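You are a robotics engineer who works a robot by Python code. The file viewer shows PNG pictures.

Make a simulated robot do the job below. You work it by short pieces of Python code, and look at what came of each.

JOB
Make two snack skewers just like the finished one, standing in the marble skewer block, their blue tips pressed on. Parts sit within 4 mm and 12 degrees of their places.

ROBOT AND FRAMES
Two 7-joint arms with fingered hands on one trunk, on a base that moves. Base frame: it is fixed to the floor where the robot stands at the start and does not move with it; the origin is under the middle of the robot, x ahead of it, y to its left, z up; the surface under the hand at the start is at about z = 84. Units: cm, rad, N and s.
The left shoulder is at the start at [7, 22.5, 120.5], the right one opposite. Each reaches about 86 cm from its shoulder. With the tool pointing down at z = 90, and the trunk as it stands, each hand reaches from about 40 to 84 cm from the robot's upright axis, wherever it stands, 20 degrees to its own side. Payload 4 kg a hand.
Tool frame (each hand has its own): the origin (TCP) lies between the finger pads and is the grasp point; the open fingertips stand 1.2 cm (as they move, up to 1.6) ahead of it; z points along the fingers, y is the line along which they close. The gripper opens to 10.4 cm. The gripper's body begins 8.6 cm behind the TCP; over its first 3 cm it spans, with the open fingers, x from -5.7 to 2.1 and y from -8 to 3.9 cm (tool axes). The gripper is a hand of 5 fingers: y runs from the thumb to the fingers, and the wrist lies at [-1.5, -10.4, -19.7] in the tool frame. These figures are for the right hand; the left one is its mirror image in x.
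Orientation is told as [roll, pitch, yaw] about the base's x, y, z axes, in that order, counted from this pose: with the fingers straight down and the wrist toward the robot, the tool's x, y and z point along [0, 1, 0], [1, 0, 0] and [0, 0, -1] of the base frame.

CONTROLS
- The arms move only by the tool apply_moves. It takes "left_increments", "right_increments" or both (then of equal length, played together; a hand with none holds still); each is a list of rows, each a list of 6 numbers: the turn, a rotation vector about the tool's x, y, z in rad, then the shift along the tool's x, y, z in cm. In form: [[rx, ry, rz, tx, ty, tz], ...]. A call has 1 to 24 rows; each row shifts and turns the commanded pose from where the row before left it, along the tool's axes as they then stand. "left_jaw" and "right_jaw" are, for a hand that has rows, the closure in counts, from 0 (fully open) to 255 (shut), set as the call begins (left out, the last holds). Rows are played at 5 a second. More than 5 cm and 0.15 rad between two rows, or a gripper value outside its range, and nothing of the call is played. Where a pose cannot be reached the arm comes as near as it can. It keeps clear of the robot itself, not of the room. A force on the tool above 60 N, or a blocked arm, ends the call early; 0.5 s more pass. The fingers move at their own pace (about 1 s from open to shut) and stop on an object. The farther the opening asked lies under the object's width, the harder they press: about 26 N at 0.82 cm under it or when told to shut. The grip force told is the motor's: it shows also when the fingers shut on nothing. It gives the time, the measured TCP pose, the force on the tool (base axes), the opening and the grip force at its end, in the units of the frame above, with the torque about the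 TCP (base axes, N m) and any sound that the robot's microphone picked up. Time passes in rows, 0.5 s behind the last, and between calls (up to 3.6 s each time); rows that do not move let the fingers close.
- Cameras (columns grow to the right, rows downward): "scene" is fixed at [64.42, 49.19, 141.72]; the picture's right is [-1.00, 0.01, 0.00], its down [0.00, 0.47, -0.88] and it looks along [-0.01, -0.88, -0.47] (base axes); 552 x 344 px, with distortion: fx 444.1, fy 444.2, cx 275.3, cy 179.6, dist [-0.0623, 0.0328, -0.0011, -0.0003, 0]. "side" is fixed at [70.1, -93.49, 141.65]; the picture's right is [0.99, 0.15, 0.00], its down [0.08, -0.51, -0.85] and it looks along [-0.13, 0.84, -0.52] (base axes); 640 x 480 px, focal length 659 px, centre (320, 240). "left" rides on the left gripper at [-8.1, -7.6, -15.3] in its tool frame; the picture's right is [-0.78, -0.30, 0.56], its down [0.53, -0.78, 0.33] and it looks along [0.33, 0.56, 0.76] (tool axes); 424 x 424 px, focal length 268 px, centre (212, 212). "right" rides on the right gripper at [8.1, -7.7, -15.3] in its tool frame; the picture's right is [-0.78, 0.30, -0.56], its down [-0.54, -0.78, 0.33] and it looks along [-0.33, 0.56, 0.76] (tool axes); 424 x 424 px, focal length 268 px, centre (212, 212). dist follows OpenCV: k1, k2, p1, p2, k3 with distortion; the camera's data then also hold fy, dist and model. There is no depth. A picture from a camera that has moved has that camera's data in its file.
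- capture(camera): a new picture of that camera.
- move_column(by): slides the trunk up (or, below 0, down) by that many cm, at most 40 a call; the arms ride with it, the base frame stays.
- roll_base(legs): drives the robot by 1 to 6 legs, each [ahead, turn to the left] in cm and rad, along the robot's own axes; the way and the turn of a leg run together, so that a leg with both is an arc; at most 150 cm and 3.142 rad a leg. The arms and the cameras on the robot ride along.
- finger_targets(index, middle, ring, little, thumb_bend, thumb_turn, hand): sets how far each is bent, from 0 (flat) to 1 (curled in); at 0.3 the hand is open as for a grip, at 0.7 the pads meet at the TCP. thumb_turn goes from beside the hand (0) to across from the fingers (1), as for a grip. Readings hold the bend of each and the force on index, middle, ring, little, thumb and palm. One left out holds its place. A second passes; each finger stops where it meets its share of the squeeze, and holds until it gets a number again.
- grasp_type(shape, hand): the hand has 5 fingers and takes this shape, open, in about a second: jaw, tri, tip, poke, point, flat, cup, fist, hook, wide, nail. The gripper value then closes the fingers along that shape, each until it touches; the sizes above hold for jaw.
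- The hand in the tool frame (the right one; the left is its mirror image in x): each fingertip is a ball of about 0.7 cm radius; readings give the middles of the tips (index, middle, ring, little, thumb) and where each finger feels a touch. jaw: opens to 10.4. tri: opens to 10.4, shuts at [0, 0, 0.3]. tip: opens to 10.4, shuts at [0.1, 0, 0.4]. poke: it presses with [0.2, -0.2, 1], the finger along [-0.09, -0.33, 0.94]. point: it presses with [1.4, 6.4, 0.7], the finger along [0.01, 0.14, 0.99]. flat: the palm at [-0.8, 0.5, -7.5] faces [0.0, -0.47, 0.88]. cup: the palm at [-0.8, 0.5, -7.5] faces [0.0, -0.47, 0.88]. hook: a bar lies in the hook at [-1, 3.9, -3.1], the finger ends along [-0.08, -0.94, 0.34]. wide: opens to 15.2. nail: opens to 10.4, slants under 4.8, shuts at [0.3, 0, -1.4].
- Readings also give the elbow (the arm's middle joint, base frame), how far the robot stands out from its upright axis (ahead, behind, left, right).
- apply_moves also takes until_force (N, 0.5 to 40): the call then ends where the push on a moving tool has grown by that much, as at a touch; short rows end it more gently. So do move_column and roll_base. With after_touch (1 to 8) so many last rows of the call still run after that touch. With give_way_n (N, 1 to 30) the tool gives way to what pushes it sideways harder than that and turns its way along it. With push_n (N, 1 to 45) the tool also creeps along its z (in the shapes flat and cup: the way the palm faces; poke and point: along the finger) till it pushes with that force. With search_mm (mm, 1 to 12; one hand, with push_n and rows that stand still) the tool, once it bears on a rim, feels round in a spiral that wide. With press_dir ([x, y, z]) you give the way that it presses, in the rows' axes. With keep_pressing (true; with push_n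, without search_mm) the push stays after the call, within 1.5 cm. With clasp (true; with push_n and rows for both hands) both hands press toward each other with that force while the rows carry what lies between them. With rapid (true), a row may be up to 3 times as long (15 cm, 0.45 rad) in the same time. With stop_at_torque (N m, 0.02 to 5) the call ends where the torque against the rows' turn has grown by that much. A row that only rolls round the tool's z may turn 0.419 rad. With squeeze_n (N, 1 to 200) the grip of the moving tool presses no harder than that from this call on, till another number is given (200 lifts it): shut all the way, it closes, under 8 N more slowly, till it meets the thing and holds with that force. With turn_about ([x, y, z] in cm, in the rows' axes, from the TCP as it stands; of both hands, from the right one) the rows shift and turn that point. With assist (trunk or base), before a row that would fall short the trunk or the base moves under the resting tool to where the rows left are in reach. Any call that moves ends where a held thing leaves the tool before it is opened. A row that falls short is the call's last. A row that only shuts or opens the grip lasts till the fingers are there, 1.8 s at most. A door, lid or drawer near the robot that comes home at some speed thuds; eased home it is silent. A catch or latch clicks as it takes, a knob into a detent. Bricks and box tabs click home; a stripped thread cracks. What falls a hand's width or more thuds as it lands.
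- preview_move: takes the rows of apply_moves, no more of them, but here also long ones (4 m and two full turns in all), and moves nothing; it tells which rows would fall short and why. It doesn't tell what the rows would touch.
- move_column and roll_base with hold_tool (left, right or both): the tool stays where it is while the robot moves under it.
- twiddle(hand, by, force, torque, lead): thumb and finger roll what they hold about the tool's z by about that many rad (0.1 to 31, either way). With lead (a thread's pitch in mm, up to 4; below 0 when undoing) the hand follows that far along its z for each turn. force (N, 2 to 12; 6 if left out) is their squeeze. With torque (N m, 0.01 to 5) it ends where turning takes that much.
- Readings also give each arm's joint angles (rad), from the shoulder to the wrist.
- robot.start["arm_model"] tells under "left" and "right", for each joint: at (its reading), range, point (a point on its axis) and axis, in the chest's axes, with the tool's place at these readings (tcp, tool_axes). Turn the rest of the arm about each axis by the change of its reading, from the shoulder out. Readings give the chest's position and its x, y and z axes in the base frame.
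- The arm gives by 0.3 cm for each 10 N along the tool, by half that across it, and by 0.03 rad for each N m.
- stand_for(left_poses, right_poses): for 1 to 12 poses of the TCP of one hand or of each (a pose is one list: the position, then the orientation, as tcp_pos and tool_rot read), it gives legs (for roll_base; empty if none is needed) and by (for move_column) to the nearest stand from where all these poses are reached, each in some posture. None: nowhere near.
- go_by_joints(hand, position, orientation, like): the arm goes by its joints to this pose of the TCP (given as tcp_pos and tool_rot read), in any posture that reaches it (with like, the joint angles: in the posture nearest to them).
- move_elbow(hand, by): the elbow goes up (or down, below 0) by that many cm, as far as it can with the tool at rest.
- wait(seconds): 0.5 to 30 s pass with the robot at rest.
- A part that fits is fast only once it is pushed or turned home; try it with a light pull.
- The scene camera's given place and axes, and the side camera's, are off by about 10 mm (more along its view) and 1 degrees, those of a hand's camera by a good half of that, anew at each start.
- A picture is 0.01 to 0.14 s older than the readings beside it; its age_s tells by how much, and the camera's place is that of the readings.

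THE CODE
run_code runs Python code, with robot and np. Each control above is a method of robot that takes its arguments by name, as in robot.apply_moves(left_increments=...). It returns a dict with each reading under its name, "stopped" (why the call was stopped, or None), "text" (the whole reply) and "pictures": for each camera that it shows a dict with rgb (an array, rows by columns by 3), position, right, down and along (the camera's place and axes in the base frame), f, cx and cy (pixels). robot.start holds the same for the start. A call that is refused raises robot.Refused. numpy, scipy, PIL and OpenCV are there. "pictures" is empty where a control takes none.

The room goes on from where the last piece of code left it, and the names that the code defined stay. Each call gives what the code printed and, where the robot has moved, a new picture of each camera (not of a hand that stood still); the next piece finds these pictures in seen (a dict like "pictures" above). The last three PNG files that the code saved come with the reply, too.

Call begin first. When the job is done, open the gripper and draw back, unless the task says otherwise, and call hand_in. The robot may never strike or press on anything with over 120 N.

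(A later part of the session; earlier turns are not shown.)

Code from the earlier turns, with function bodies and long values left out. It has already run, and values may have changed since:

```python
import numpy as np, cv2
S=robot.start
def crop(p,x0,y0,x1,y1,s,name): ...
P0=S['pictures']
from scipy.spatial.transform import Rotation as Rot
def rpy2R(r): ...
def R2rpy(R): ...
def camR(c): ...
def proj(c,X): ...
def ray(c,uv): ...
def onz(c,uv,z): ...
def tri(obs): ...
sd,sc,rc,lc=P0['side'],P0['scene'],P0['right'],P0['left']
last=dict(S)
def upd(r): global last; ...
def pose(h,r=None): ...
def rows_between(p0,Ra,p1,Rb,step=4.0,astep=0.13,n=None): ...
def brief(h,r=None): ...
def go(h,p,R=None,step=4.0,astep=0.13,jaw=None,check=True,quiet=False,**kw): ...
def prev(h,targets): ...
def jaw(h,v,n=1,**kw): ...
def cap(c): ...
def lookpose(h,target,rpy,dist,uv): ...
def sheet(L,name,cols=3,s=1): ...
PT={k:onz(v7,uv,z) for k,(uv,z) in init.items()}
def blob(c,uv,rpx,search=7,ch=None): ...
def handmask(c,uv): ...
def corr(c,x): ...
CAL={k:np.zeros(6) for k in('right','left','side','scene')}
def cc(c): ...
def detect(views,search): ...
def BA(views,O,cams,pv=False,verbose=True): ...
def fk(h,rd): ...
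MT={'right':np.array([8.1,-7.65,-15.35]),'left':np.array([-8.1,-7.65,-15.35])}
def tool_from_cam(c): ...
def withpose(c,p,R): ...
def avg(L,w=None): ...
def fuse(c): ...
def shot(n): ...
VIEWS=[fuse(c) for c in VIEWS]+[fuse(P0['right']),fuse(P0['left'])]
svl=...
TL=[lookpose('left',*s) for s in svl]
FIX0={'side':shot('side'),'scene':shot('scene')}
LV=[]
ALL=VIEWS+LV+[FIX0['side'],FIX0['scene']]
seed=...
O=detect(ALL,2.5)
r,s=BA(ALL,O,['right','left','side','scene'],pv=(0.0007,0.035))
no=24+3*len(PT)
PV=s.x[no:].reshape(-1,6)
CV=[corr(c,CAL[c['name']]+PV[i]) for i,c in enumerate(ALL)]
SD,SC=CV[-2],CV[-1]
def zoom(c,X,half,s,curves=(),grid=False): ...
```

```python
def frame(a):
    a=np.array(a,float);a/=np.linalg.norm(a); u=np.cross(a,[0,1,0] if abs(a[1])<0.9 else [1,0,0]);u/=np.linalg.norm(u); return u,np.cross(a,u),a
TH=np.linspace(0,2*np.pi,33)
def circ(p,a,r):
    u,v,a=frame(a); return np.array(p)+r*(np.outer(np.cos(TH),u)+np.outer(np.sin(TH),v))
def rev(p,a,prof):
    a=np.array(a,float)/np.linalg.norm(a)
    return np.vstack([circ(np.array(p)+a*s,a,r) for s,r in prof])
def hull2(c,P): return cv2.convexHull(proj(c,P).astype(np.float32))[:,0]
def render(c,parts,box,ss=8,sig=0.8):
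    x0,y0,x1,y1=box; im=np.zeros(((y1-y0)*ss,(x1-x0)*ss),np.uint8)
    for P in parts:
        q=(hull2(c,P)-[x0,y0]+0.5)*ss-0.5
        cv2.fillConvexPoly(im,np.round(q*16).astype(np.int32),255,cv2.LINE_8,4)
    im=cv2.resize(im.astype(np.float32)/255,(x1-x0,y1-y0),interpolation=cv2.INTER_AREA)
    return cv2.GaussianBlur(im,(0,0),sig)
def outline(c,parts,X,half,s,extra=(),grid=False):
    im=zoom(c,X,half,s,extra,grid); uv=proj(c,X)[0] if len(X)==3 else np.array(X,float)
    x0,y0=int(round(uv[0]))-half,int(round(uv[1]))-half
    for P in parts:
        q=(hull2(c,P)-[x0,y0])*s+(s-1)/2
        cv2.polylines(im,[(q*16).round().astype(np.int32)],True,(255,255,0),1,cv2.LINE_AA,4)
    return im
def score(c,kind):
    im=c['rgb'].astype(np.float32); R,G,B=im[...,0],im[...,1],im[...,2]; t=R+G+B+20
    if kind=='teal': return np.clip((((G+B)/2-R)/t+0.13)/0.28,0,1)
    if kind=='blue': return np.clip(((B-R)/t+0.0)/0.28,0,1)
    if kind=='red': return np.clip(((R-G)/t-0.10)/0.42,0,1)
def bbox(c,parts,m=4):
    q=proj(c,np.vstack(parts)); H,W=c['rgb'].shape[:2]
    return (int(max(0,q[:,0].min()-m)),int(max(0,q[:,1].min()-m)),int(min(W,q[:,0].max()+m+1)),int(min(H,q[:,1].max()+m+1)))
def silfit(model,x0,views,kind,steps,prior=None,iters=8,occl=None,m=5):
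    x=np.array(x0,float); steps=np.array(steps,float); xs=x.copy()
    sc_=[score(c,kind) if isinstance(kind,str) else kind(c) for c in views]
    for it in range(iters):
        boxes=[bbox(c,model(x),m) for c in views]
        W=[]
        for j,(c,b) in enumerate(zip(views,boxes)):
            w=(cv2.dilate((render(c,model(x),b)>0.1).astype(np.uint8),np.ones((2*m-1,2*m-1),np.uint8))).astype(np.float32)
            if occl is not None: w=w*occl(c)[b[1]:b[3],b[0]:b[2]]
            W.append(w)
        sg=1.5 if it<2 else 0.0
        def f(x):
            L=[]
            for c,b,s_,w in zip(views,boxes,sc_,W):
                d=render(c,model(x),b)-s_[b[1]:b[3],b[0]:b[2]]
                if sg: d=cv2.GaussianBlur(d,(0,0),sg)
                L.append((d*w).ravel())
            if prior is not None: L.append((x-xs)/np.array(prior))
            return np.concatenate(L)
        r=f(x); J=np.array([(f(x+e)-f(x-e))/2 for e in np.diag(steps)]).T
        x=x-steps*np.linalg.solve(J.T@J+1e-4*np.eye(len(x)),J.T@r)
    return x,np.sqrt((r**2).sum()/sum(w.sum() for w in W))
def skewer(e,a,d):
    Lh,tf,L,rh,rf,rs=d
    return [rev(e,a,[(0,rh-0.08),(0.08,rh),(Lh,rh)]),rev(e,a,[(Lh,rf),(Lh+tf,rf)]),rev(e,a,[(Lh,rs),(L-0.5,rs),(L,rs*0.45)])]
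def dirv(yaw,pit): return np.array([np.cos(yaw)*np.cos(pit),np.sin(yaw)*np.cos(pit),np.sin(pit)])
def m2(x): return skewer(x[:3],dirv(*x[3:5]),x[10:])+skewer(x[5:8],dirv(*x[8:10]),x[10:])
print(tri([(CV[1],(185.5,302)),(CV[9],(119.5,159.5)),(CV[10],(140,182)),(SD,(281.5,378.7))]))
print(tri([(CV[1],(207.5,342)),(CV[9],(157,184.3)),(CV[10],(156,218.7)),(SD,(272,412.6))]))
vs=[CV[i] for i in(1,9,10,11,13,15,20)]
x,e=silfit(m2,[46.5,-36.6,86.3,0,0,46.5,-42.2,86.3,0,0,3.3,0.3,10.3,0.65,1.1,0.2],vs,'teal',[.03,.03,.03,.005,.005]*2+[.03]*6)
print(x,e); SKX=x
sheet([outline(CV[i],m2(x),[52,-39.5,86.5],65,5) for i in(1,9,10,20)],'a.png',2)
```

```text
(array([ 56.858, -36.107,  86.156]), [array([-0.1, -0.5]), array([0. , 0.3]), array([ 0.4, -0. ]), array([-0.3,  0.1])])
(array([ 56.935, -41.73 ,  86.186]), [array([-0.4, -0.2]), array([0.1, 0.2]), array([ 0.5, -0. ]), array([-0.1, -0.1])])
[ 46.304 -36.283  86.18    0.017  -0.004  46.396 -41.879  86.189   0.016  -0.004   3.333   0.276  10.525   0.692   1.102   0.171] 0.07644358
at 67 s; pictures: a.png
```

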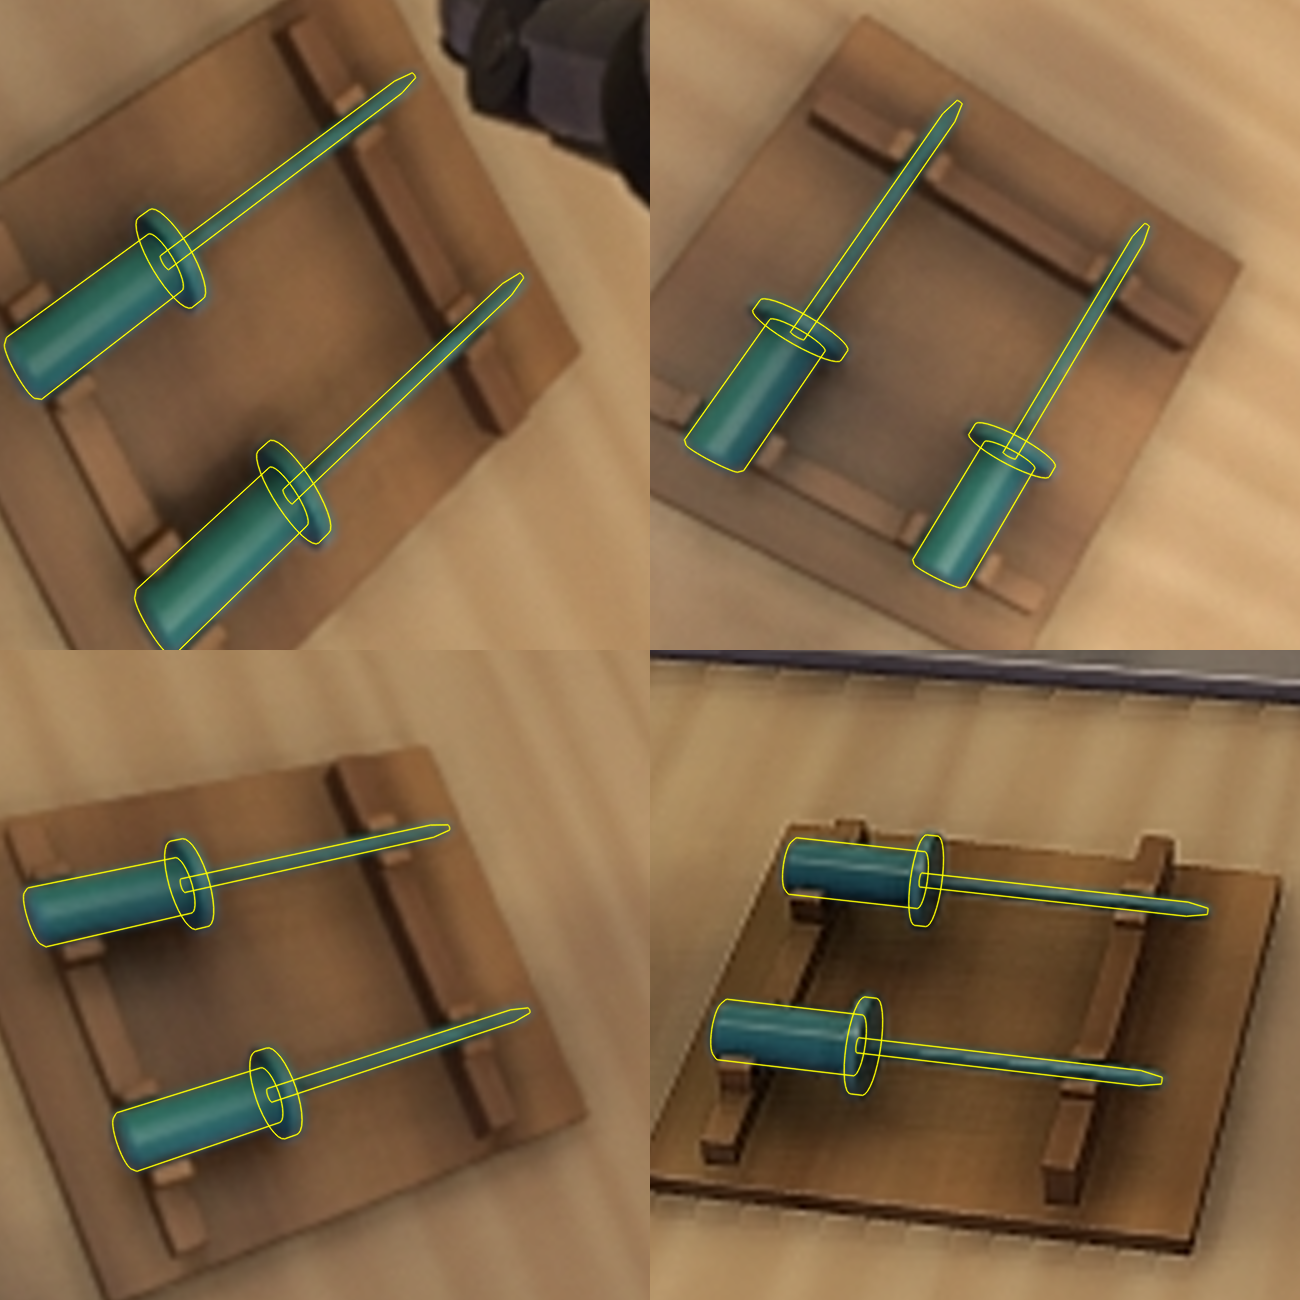

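```python
Z=np.array([0,0,1.])
SKD=np.array([3.32,0.29,10.55,0.695,1.10,0.18])
def capm(p,a,r=0.75,h=1.9): return [rev(p,a,[(0,r),(h-0.5,r),(h-0.2,r*0.8),(h-0.05,r*0.5),(h,r*0.2)])]
vs=[CV[i] for i in(0,1,2,6,7,8,10,15,16,20,21)]
CAPS=[]
for uv in[(164.5,184),(163,246)]:
    p=onz(CV[7],uv,85.3); 
    x,e=silfit(lambda x:capm(x[:3],Z,x[3],x[4]),[p[0],p[1],84.4,0.7,1.8],vs,'blue',[.03]*5); print('cap',x,e); CAPS.append(x)
p,_=tri([(SD,(104.5,343)),(SC,(376.4,166)),(CV[9],(100,343))]); print(p,_)
x,e=silfit(lambda x:capm(x[:3],Z,x[3],x[4]),[p[0],p[1],p[2]-1,0.7,1.8],[CV[i] for i in(8,9,11,13,20,21)],'blue',[.03]*5); print('sample cap',x,e); SCAP=x
def ball(p,r,h):
    t=np.linspace(-h/2,h/2,11); return [rev(p,Z,[(s,np.sqrt(max(r*r-s*s,0.01))) for s in t])]
for k in('tomF','tomN'):
    x,e=silfit(lambda x:ball(x[:3],x[3],2*x[3]*0.95),list(PT[k]-[0,0,1.1])+[1.2],[c for c in [CV[i] for i in(0,1,6,7,8,10,14,19,20,21)] if (proj(c,PT[k])[0]>12).all() and (proj(c,PT[k])[0]<400).all()],'red',[.03]*4); print(k,x,e)
q=SCAP[:2]
print('table',tri([(SD,(277.7,447)),(CV[1],(218.8,357)),(CV[9],(176,192.6)),(CV[10],(168,239.5))]))
print('board top',tri([(SD,(277.7,444)),(CV[1],(218.8,356.5)),(CV[9],(176,192.6)),(CV[10],(168,239))]))
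L=[zoom(CV[i],PT[k],20,10,[circ(PT[k],Z,0.75)]) for i,k in((4,'h1'),(4,'h2'),(5,'h1'))]
L+=[zoom(CV[7],PT['cucN'],25,8,[circ(PT['cucN'],Z,0.25),circ(PT['cucN'],Z,1.6),circ(PT['cucN']-1.2*Z,Z,1.6)]),zoom(SD,PT['cucF'],20,10,[circ(PT['cucF'],Z,1.6),circ(PT['cucF']-1.2*Z,Z,1.6)]),zoom(CV[2],PT['chF'],20,10,[circ(PT['chF'],Z,0.25),circ(PT['chF'],Z,1.0)])]
L+=[outline(SD,capm(CAPS[1][:3],Z,*CAPS[1][3:]),CAPS[1][:3]+Z,20,10),zoom(CV[6],CAPS[1][:3]+Z,20,10),zoom(CV[2],PT['tomF'],20,10,[circ(PT['tomF'],Z,0.25)])]
sheet(L,'a.png',3)
```

```text
cap [ 58.959 -23.961  84.592   0.685   1.645] 0.087038554
cap [ 51.092 -23.409  84.563   0.673   1.678] 0.13626347
[ 38.89  -43.409  95.429] [array([-0.2, -0.1]), array([-0.1,  0. ]), array([-0., -0.])]
sample cap [ 38.85  -43.472  94.868   0.628   1.563] 0.2038569
tomF [ 55.222 -20.215  85.628   1.237] 0.04312203
tomN [ 35.852 -16.822  85.599   1.241] 0.10946198
table (array([ 58.288, -44.892,  84.376]), [array([ 0.3, -0.7]), array([-0.5, -0.5]), array([0.2, 0.2]), array([0.3, 0.7])])
board top (array([ 58.208, -44.788,  84.63 ]), [array([-0.3, -0.1]), array([-0.2, -0.2]), array([-0. , -0.2]), array([0.2, 0.2])])
at 67 s; pictures: a.png
```

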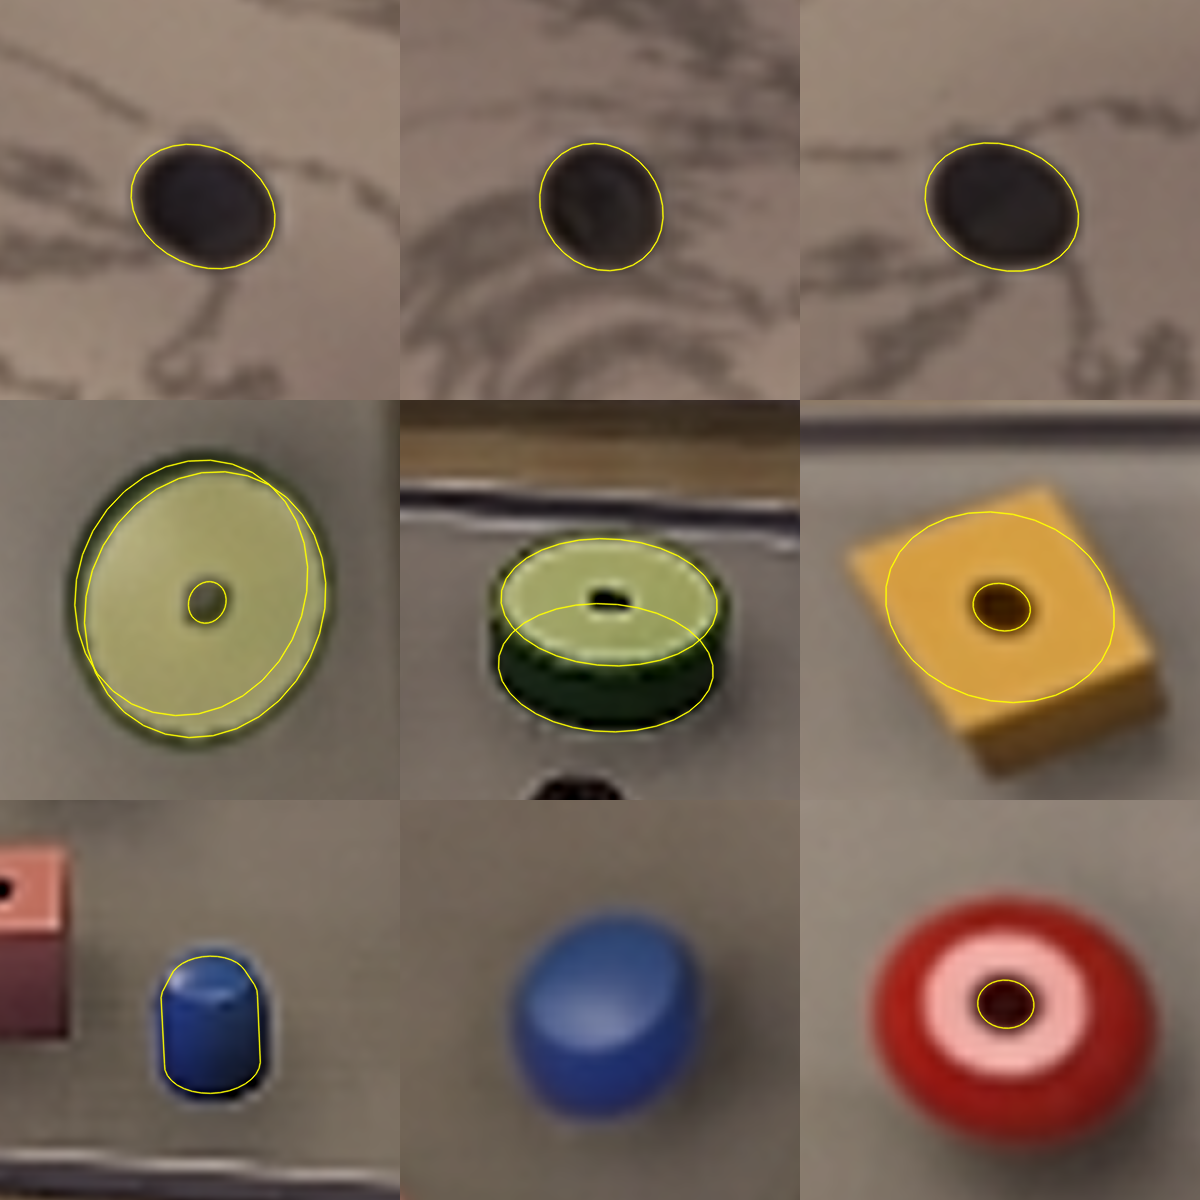

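```python
SK=[(SKX[:3].copy(),dirv(SKX[3],0)),(SKX[5:8].copy(),dirv(SKX[8],0))]
PIN=np.array([0,0,0.35])
def Rmap(at,a,yb):
    # tool rotation that sends tool vector at -> a and tool y -> yb
    yt=np.array([0,1.,0]); yb=np.array(yb,float); yb-=a*(yb@a); yb/=np.linalg.norm(yb)
    return np.c_[a,yb,np.cross(a,yb)]@np.c_[at,yt,np.cross(at,yt)].T
def atv(sgn,deg): t=np.radians(deg); return np.array([sgn*np.cos(t),0,-np.sin(t)])
for nm,sgn,yb,degs in[('B',-1,[0,1,0],(35,40,45)),('A',1,[0,-1,0],(35,45,55))]:
    for deg in degs:
        for k in(0,1):
            e,a=SK[k]; R=Rmap(atv(sgn,deg),a,yb); p=e+2.3*a-R@PIN
            print(nm,deg,k,'z',R[:,2],R2rpy(R)); print('   ',prev('right',[(p+[0,0,15],R),(p,R)]).split('right fingertips')[0][:420])
```

```text
B 35 0 z [-0.573 -0.01  -0.819] [0.611 0.    1.588]
    every row is in reach

B 35 1 z [-0.573 -0.009 -0.819] [0.611 0.    1.587]
    right hand would fall short: row 2 (row 2: joint 5, 6 at its end (1 is at the shoulder); short by 1.9 cm and 0.0 rad; the last pose is in reach with the trunk moved by -5.0 cm; with assist the robot looks for a place from which the rows are in reach)

B 40 0 z [-0.643 -0.011 -0.766] [0.698 0.    1.588]
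    every row is in reach

B 40 1 z [-0.643 -0.011 -0.766] [0.698 0.    1.587]
    right hand would fall short: row 1, 2 (row 1: joint 5, 6 at its end (1 is at the shoulder); short by 0.6 cm and 0.07 rad; no clear posture reaches the last pose from here; it does with the base 10.0 cm ahead and 0.0 to the left; it does with the tool turned by [0.0, -0.524, 0.0] rad about the base axes; with assist the robot looks for a place from which the rows are in reach)

B 45 0 z [-0.707 -0.012 -0.707] [0.785 0.    1.588]
    right hand would fall short: row 2 (row 2: joint 5, 6 at its end (1 is at the shoulder); short by 5.6 cm and 0.0 rad; the last pose is in reach with the trunk moved by -10.0 cm; with assist the robot looks for a place from which the rows are in reach)

B 45 1 z [-0.707 -0.012 -0.707] [0.785 0.    1.587]
    right hand would fall short: row 1, 2 (row 1: joint 5, 6 at its end (1 is at the shoulder); short by 1.4 cm and 0.157 rad; no clear posture reaches the last pose from here; it does with the base 10.0 cm ahead and 0.0 to the left; it does with the tool turned by [0.0, -0.524, 0.0] rad about the base axes; with assist the robot looks for a place from which the rows are in reach)

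A 35 0 z [-0.573 -0.01  -0.819] [-0.611  0.    -1.554]
    every row is in reach

A 35 1 z [-0.573 -0.009 -0.819] [-0.611  0.    -1.554]
    every row is in reach

A 45 0 z [-0.707 -0.012 -0.707] [-0.785  0.    -1.554]
    every row is in reach

A 45 1 z [-0.707 -0.012 -0.707] [-0.785  0.    -1.554]
    every row is in reach

A 55 0 z [-0.819 -0.014 -0.574] [-0.96   0.    -1.554]
    right hand would fall short: row 1 (row 1: joint 3, 6 at its end (1 is at the shoulder); short by 0.4 cm and 0.052 rad; another posture of the arm reaches the last pose; with assist the robot looks for a place from which the rows are in reach)

A 55 1 z [-0.819 -0.013 -0.574] [-0.96   0.    -1.554]
    every row is in reach
at 67 s; pictures: scene, side
```

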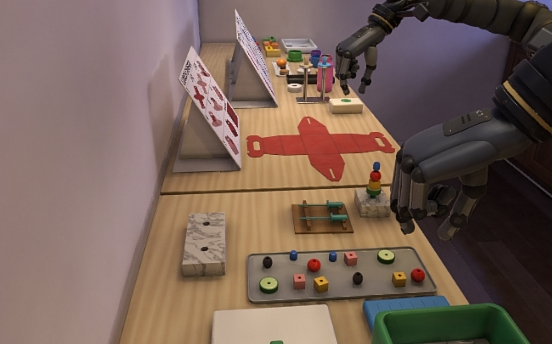

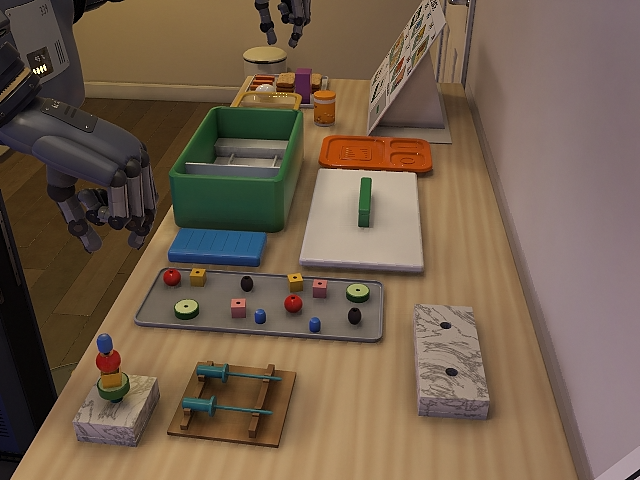

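```python
DEG=50
def pickpose(k,s=2.3):
    e,a=SK[k]; R=Rmap(atv(1,DEG),a,[0,-1,0]); return e+s*a-R@PIN,R
def placeR(yaw): return Rmap(atv(1,DEG),Z,[np.sin(yaw),-np.cos(yaw),0])
pp,Rp=pickpose(1)
for hk in('h2','h1'):
  for yaw in(0,0.25,0.5):
    R=placeR(yaw); p=PT[hk]+[0,0,1.0]-R@PIN
    print(hk,yaw,prev('right',[(pp+[0,0,18],Rp),(pp,Rp),(pp+[0,0,12],Rp),(p+[0,0,12],R),(p,R)]).split('right fingertips')[0][:400])
jaw('right',165)
go('right',[48,-42,112])
go('right',pp+[0,0,18],Rp)
print(last['right_joint angles'],last['right_elbow'])
```

```text
h2 0 every row is in reach

h2 0.25 every row is in reach

h2 0.5 every row is in reach

h1 0 every row is in reach

h1 0.25 every row is in reach

h1 0.5 every row is in reach

right p [48.22, -41.81, 112.12] rot [-0.006, -0.001, 0.3] F [-0.6, -0.2, 0.1] open 3.68 gf 0.1 ff [0.0, 0.0, 0.1, 0.0, 0.1, 0.0]
right p [48.86, -41.97, 104.27] rot [-0.865, 0.005, -1.551] F [0.3, -0.5, 0.0] open 3.68 gf 0.0 ff [0.0, 0.1, 0.0, 0.0, 0.0, 0.1]
[1.983, 0.496, -2.553, 1.122, 1.801, -2.016, 1.506] [34.63, -37.3, 130.52]
at 72 s; pictures: scene, right, side
```

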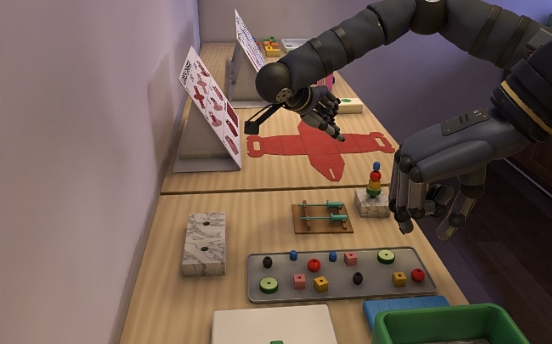

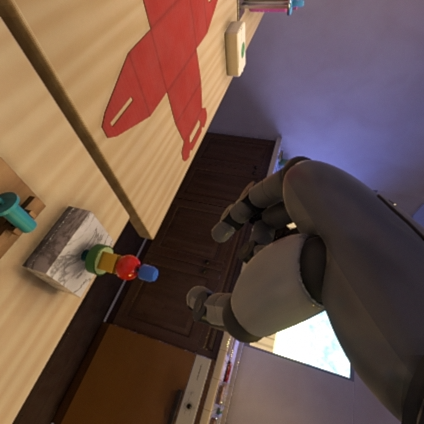

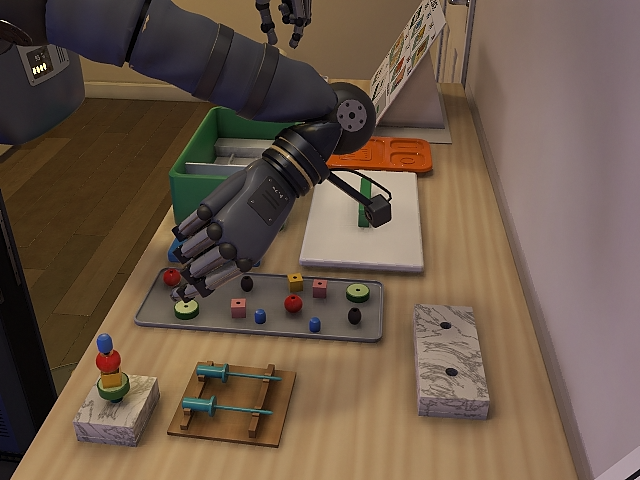

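```python
def tp(h,camera=False):
    L=[pose(h),fk(h,last)]
    if camera: L.append(tool_from_cam(cap(h)))
    return avg(L)
def rest(t=0.5): return upd(robot.wait(seconds=t))
def look(n): return cc(shot(n))
def rel(h,dp,dR=None,n=None,step=4.0,still=0,quiet=True,**kw):
    p0,Ra=tp(h); Rb=Ra if dR is None else dR@Ra
    rows=rows_between(p0,Ra,p0+np.array(dp,float),Rb,step=step,n=n)+[[0]*6]*still
    r=upd(robot.apply_moves(**{h+'_increments':rows},**kw))
    if not quiet: brief(h)
    return r
def fine(h,p,R,it=3,tol=0.05,atol=0.006,verbose=True,**kw):
    for i in range(it+1):
        p0,Ra=tp(h,True); dp=np.array(p)-p0; dR=R@Ra.T; an=np.linalg.norm(Rot.from_matrix(dR).as_rotvec())
        if i==it or (np.linalg.norm(dp)<tol and an<atol): break
        r=rel(h,dp,dR if an>atol/2 else None,still=1,**kw)
        if r['stopped']: break
    if verbose: print('fine err',dp,round(an,4),'it',i)
NV=[look('right')]
go('right',pp+[0,0,10],Rp); rest(); NV.append(look('right'))
go('right',pp+[0,0,4],Rp); fine('right',pp+[0,0,4],Rp); NV.append(look('right'))
print(last['right_joint angles'],last['right_fingertips'])
def tips(h,c=None):
    p,R=(c['tp'],c['tR']) if c is not None else tp(h); return p+np.array(last[h+'_fingertips'])@R.T
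def sph(p,r=0.7):
    return rev(p,Z,[(r*np.sin(t),r*np.cos(t)+1e-3) for t in np.linspace(-np.pi/2,np.pi/2,13)])
F=tips('right'); print(F)
sd1=look('side')
sheet([outline(NV[1],m2(SKX),[50,-40,86.5],70,4.5),outline(NV[2],m2(SKX)+[sph(F[0]),sph(F[4])],[50,-41,88],105,3),outline(sd1,m2(SKX)+[sph(F[0]),sph(F[4])],[52,-41,89],70,4.5),zoom(NV[1],[39,-43.5,91.5],70,4.5)],'a.png',2)
```

```text
right p [48.82, -41.7, 96.55] rot [-0.882, 0.0, -1.558] F [-0.1, -0.9, -1.4] open 3.68 gf 0.1 ff [0.0, 0.1, 0.0, 0.1, 0.0, 0.0]
right p [49.1, -41.79, 90.43] rot [-0.871, -0.002, -1.555] F [0.0, 0.0, -0.1] open 3.68 gf 0.1 ff [0.0, 0.1, 0.0, 0.1, 0.0, 0.0]
fine err [-0.005 -0.035  0.031] 0.0021 it 1
[1.623, 0.478, -2.393, 0.944, 1.676, -1.911, 1.578] [[0.03, 2.46, 0.42], [-0.94, -0.3, -4.75], [-2.47, -0.66, -5.51], [-3.58, -0.82, -6.16], [0.04, -2.55, 0.3]]
[[ 48.687 -44.228  90.09 ]
 [ 51.973 -41.412  94.159]
 [ 51.563 -41.058  95.819]
 [ 51.343 -40.9    97.086]
 [ 48.705 -39.217  90.156]]
at 76 s; pictures: scene, right, side, a.png
```

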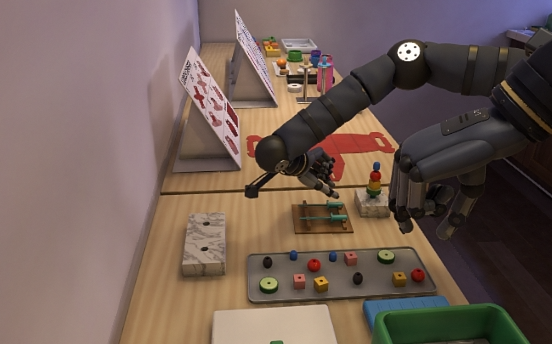

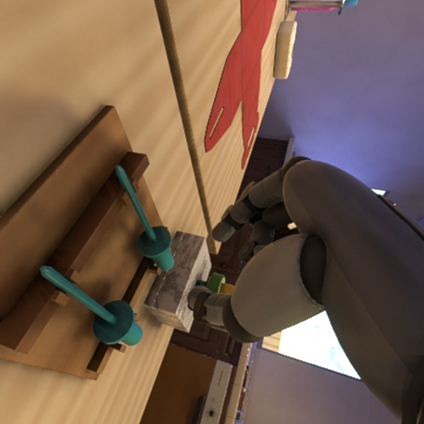

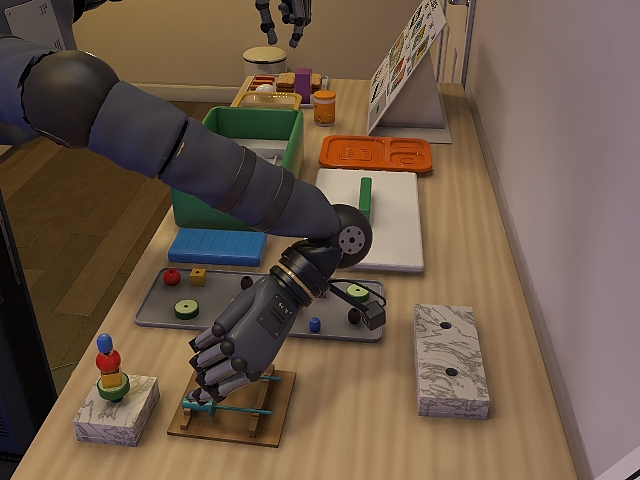

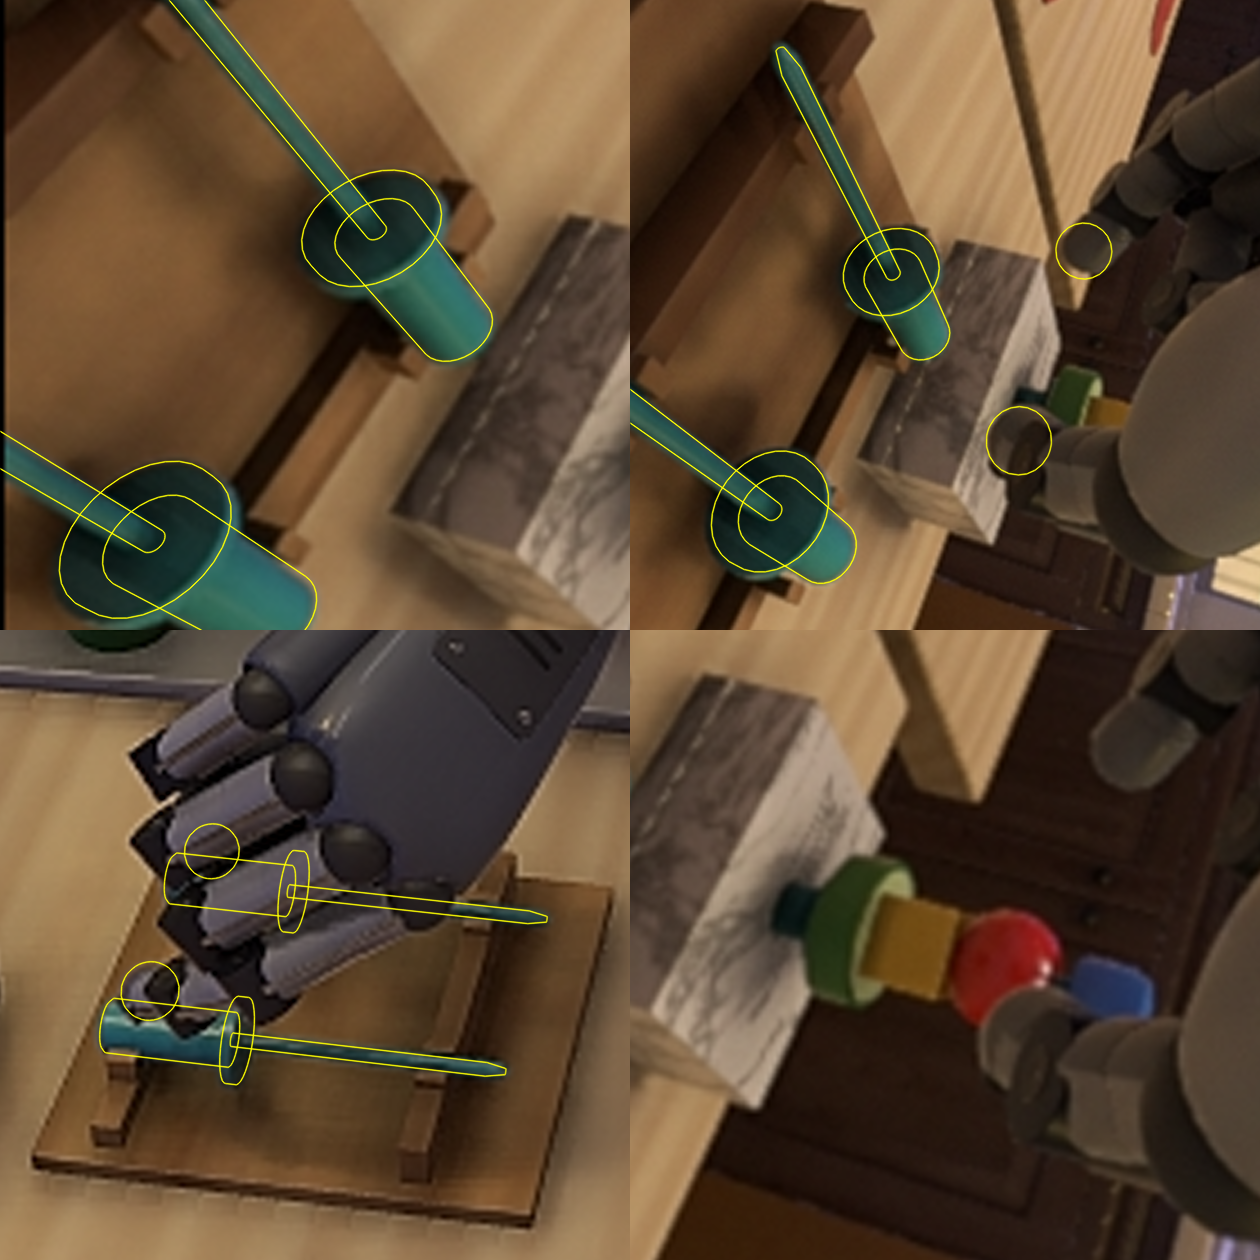

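```python
jaw('right',180)
r=rel('right',[0,0,-3.9],n=8,until_force=3,quiet=False)
if not r['stopped']:
    fine('right',pp,Rp,until_force=3)
c=look('right'); F=tips('right',c); print(F[[0,4]],SK[1][0]+2.3*SK[1][1]); brief('right')
sd1=look('side'); sc1=look('scene')
sheet([outline(c,m2(SKX)+[sph(F[0]),sph(F[4])],[50,-41,86.5],80,4),zoom(sd1,[52,-41,88],64,5),zoom(sc1,[52,-41,88],40,8)],'a.png',2)
```

```text
right p [49.03, -41.87, 86.4] rot [-0.871, 0.0, -1.554] F [0.3, 0.3, 0.7] open 3.09 gf 0.2 ff [0.0, 0.0, 0.0, 0.0, 0.0, 0.0]
fine err [ 0.037  0.034 -0.092] 0.002 it 3
[[ 48.641 -44.166  86.285]
 [ 48.608 -39.606  86.374]] [ 48.696 -41.842  86.189]
right p [48.93, -41.93, 86.55] rot [-0.871, 0.0, -1.554] F [-0.3, 0.3, -1.3] open 3.09 gf 0.1 ff [0.0, 0.0, 0.1, 0.1, 0.0, 0.0]
at 81 s; pictures: scene, right, side, a.png
```

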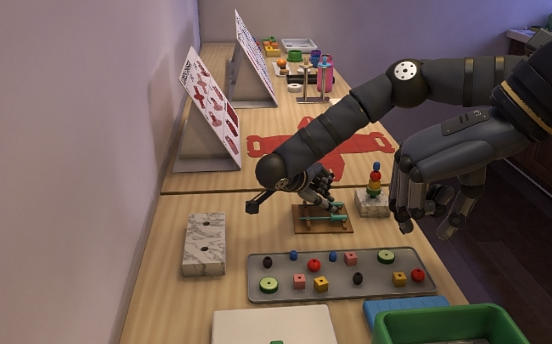

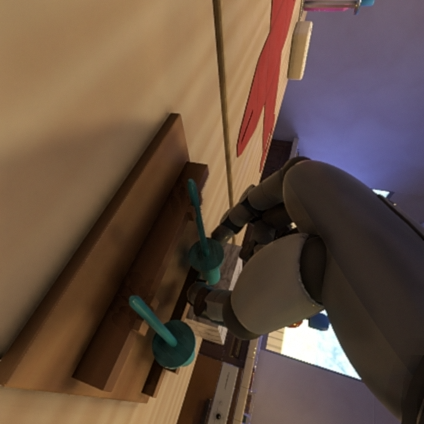

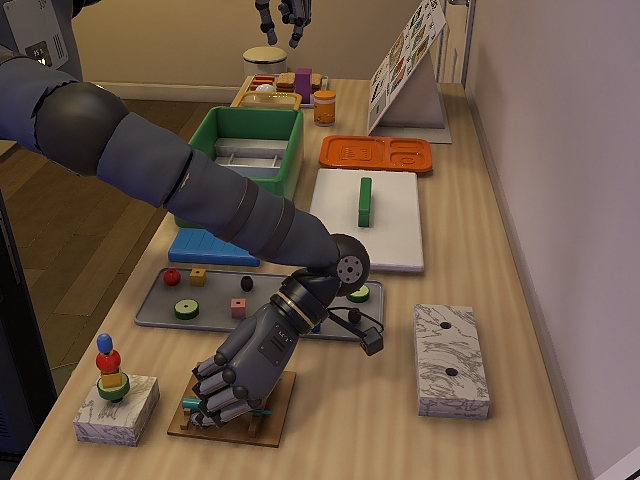

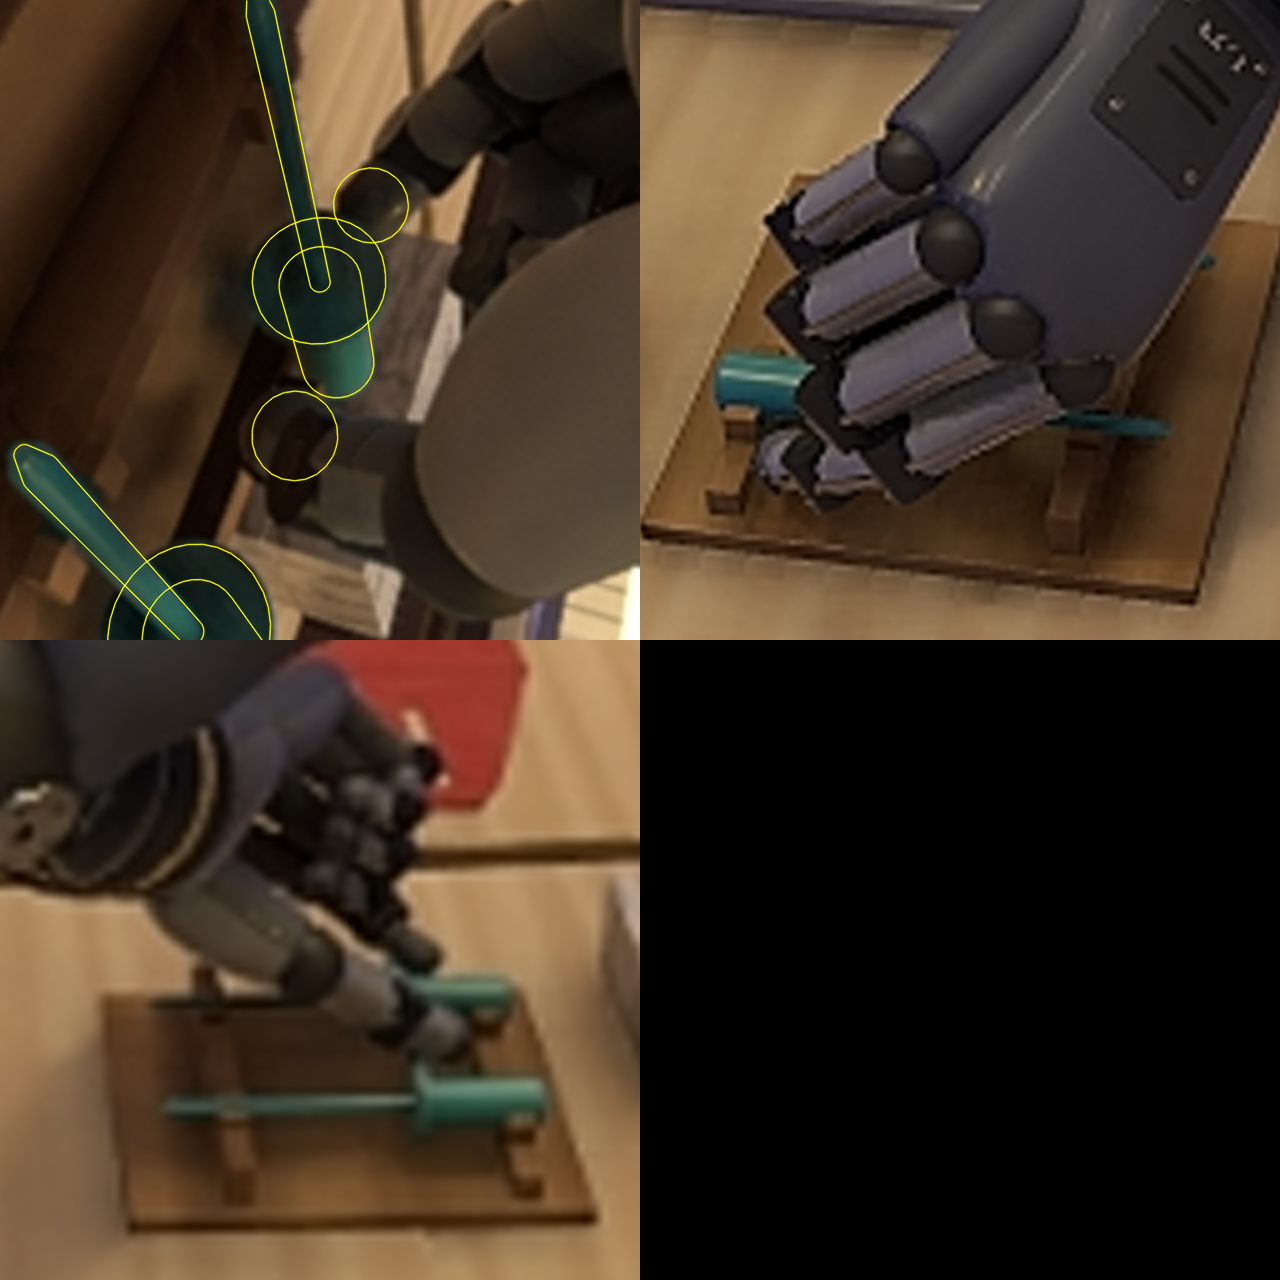

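```python
rel('right',[0.02,0,-0.1],still=1,quiet=False)
r=jaw('right',255,n=6,squeeze_n=10); brief('right'); print(r['text'])
c=look('right'); F=tips('right',c); print(F[[0,4]])
```

```text
right p [49.02, -41.8, 86.44] rot [-0.871, 0.0, -1.554] F [-0.5, -0.5, -0.8] open 3.09 gf 0.1 ff [0.1, 0.1, 0.0, 0.0, 0.0, 0.1]
right p [49.04, -41.79, 86.45] rot [-0.871, 0.0, -1.554] F [-0.2, 0.1, -0.3] open 1.05 gf 10.5 ff [9.2, 0.0, 0.1, 0.0, 9.4, 0.0]
time_s: 84.1
left_tcp_pos: [48.08, 10.18, 115.04]
left_tool_rot: [-0.004, 0.001, -0.302]
left_force: [0.4, -0.7, -1.0]
left_mean force: [-0.06, 0.09, -0.01]
left_wrist_torque: [-0.01, 0.03, 0.04]
left_opening: 2.16
left_finger_force: 0.1
left_shape: tip
left_bend: [0.61, 0.93, 0.95, 0.96, 0.62, 1.0]
left_finger forces: [0.0, 0.0, 0.0, 0.0, 0.0, 0.0]
left_fingertips: [[0.03, 1.82, 0.39], [0.91, -0.45, -4.66], [2.56, -0.59, -5.52], [3.72, -0.99, -6.13], [0.03, -1.98, 0.29]]
left_joint angles: [1.761, 0.757, -1.321, 2.103, 1.326, -1.504, 1.051]
left_elbow: [31.61, 43.82, 126.23]
right_tcp_pos: [49.04, -41.79, 86.45]
right_tool_rot: [-0.871, 0.0, -1.554]
right_force: [-0.2, 0.1, -0.3]
right_mean force: [0.04, -0.04, 0.08]
right_wrist_torque: [-0.04, 0.03, -0.04]
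right_opening: 1.05
right_finger_force: 10.5
right_shape: tip
right_bend: [0.67, 1.0, 1.0, 1.0, 0.66, 1.0]
right_finger forces: [9.2, 0.0, 0.1, 0.0, 9.4, 0.0]
right_fingertips: [[0.1, 1.05, 0.33], [-0.81, -0.28, -5.71], [-2.56, -0.61, -6.53], [-3.6, -0.74, -7.02], [0.1, -1.25, 0.38]]
right_touch: [[0.13, 0.71, 0.39], -, -, -, [0.13, -0.76, 0.16]]
right_joint angles: [1.475, 0.454, -2.293, 0.819, 1.588, -1.887, 1.56]
right_elbow: [36.67, -35.59, 116.87]
right joints allow a turn about the tool's z of: [0.349, -2.443]
trunk travel left (down, up): [-70.6, 23.4]
robot x, y, heading: [-0.25, -0.42, -0.002]
stands out: [69.3, 27.0, 50.8, 46.1]
chest position: [-0.01, 0.03, 121.04]
chest axes: [[1.0, 0.0, -0.0002], [0.0, 1.0, 0.0], [0.0002, 0.0, 1.0]]
[[ 48.803 -42.9    86.096]
 [ 48.727 -40.601  86.064]]
at 84 s; pictures: scene, right, side
```

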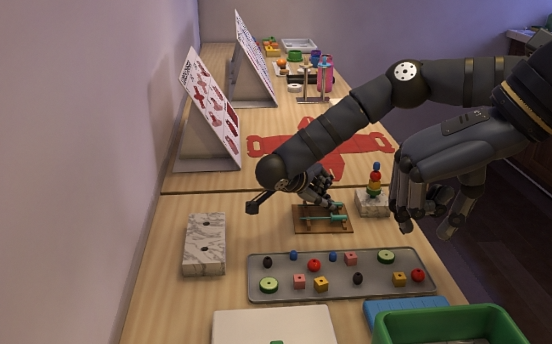

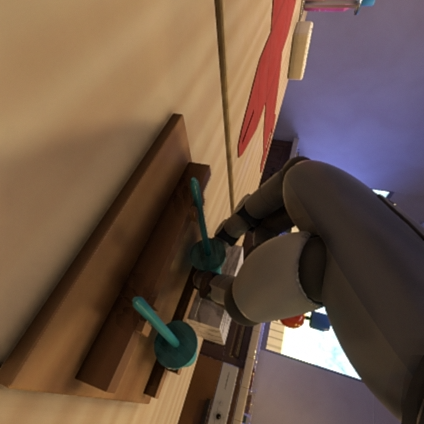

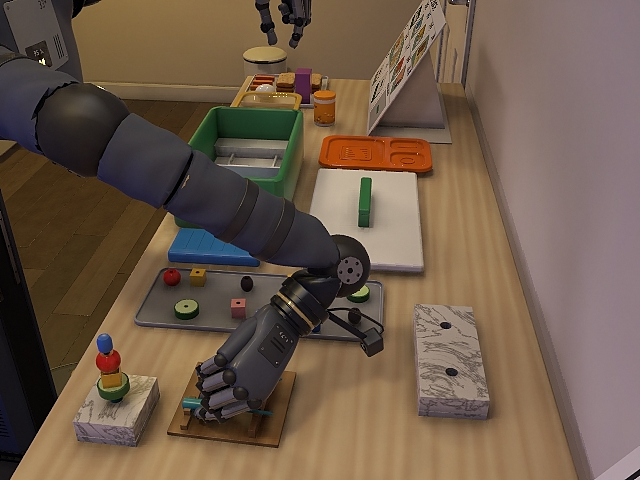

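```python
c0=look('right')
rel('right',[0,0,2.4],n=6,quiet=False); rel('right',[0,0,5],n=4,still=1,quiet=False)
c=look('right'); sd1=look('side'); sc1=look('scene')
def intool(c,e,a): return c['tR'].T@(e-c['tp']),c['tR'].T@a
et,at=intool(c0,*SK[1]); print(et,at)
e=c['tp']+c['tR']@et; a=c['tR']@at
M=skewer(e,a,SKD)
sheet([outline(c,M,e+5*a,80,4),outline(sd1,M,e+5*a,64,5),outline(sc1,M,e+5*a,40,8)],'a.png',2)
print(last['right_fingertips'],last.get('right_touch'))
```

```text
right p [49.01, -41.83, 88.79] rot [-0.871, 0.0, -1.554] F [0.0, 0.5, 0.0] open 1.05 gf 10.2 ff [9.2, 0.0, 0.0, 0.0, 9.3, 0.1]
right p [48.91, -41.88, 93.97] rot [-0.871, 0.0, -1.554] F [0.2, -0.4, 0.1] open 1.05 gf 9.5 ff [9.2, 0.0, 0.0, 0.0, 9.3, 0.1]
[-1.51  -0.01   2.098] [ 0.644  0.    -0.765]
[[0.1, 1.05, 0.33], [-0.82, -0.25, -5.94], [-2.47, -0.42, -6.55], [-3.71, -0.58, -7.09], [0.1, -1.25, 0.38]] [[0.03, 0.69, 0.37], None, None, None, [0.07, -0.64, 0.22]]
at 87 s; pictures: scene, right, side, a.png
```

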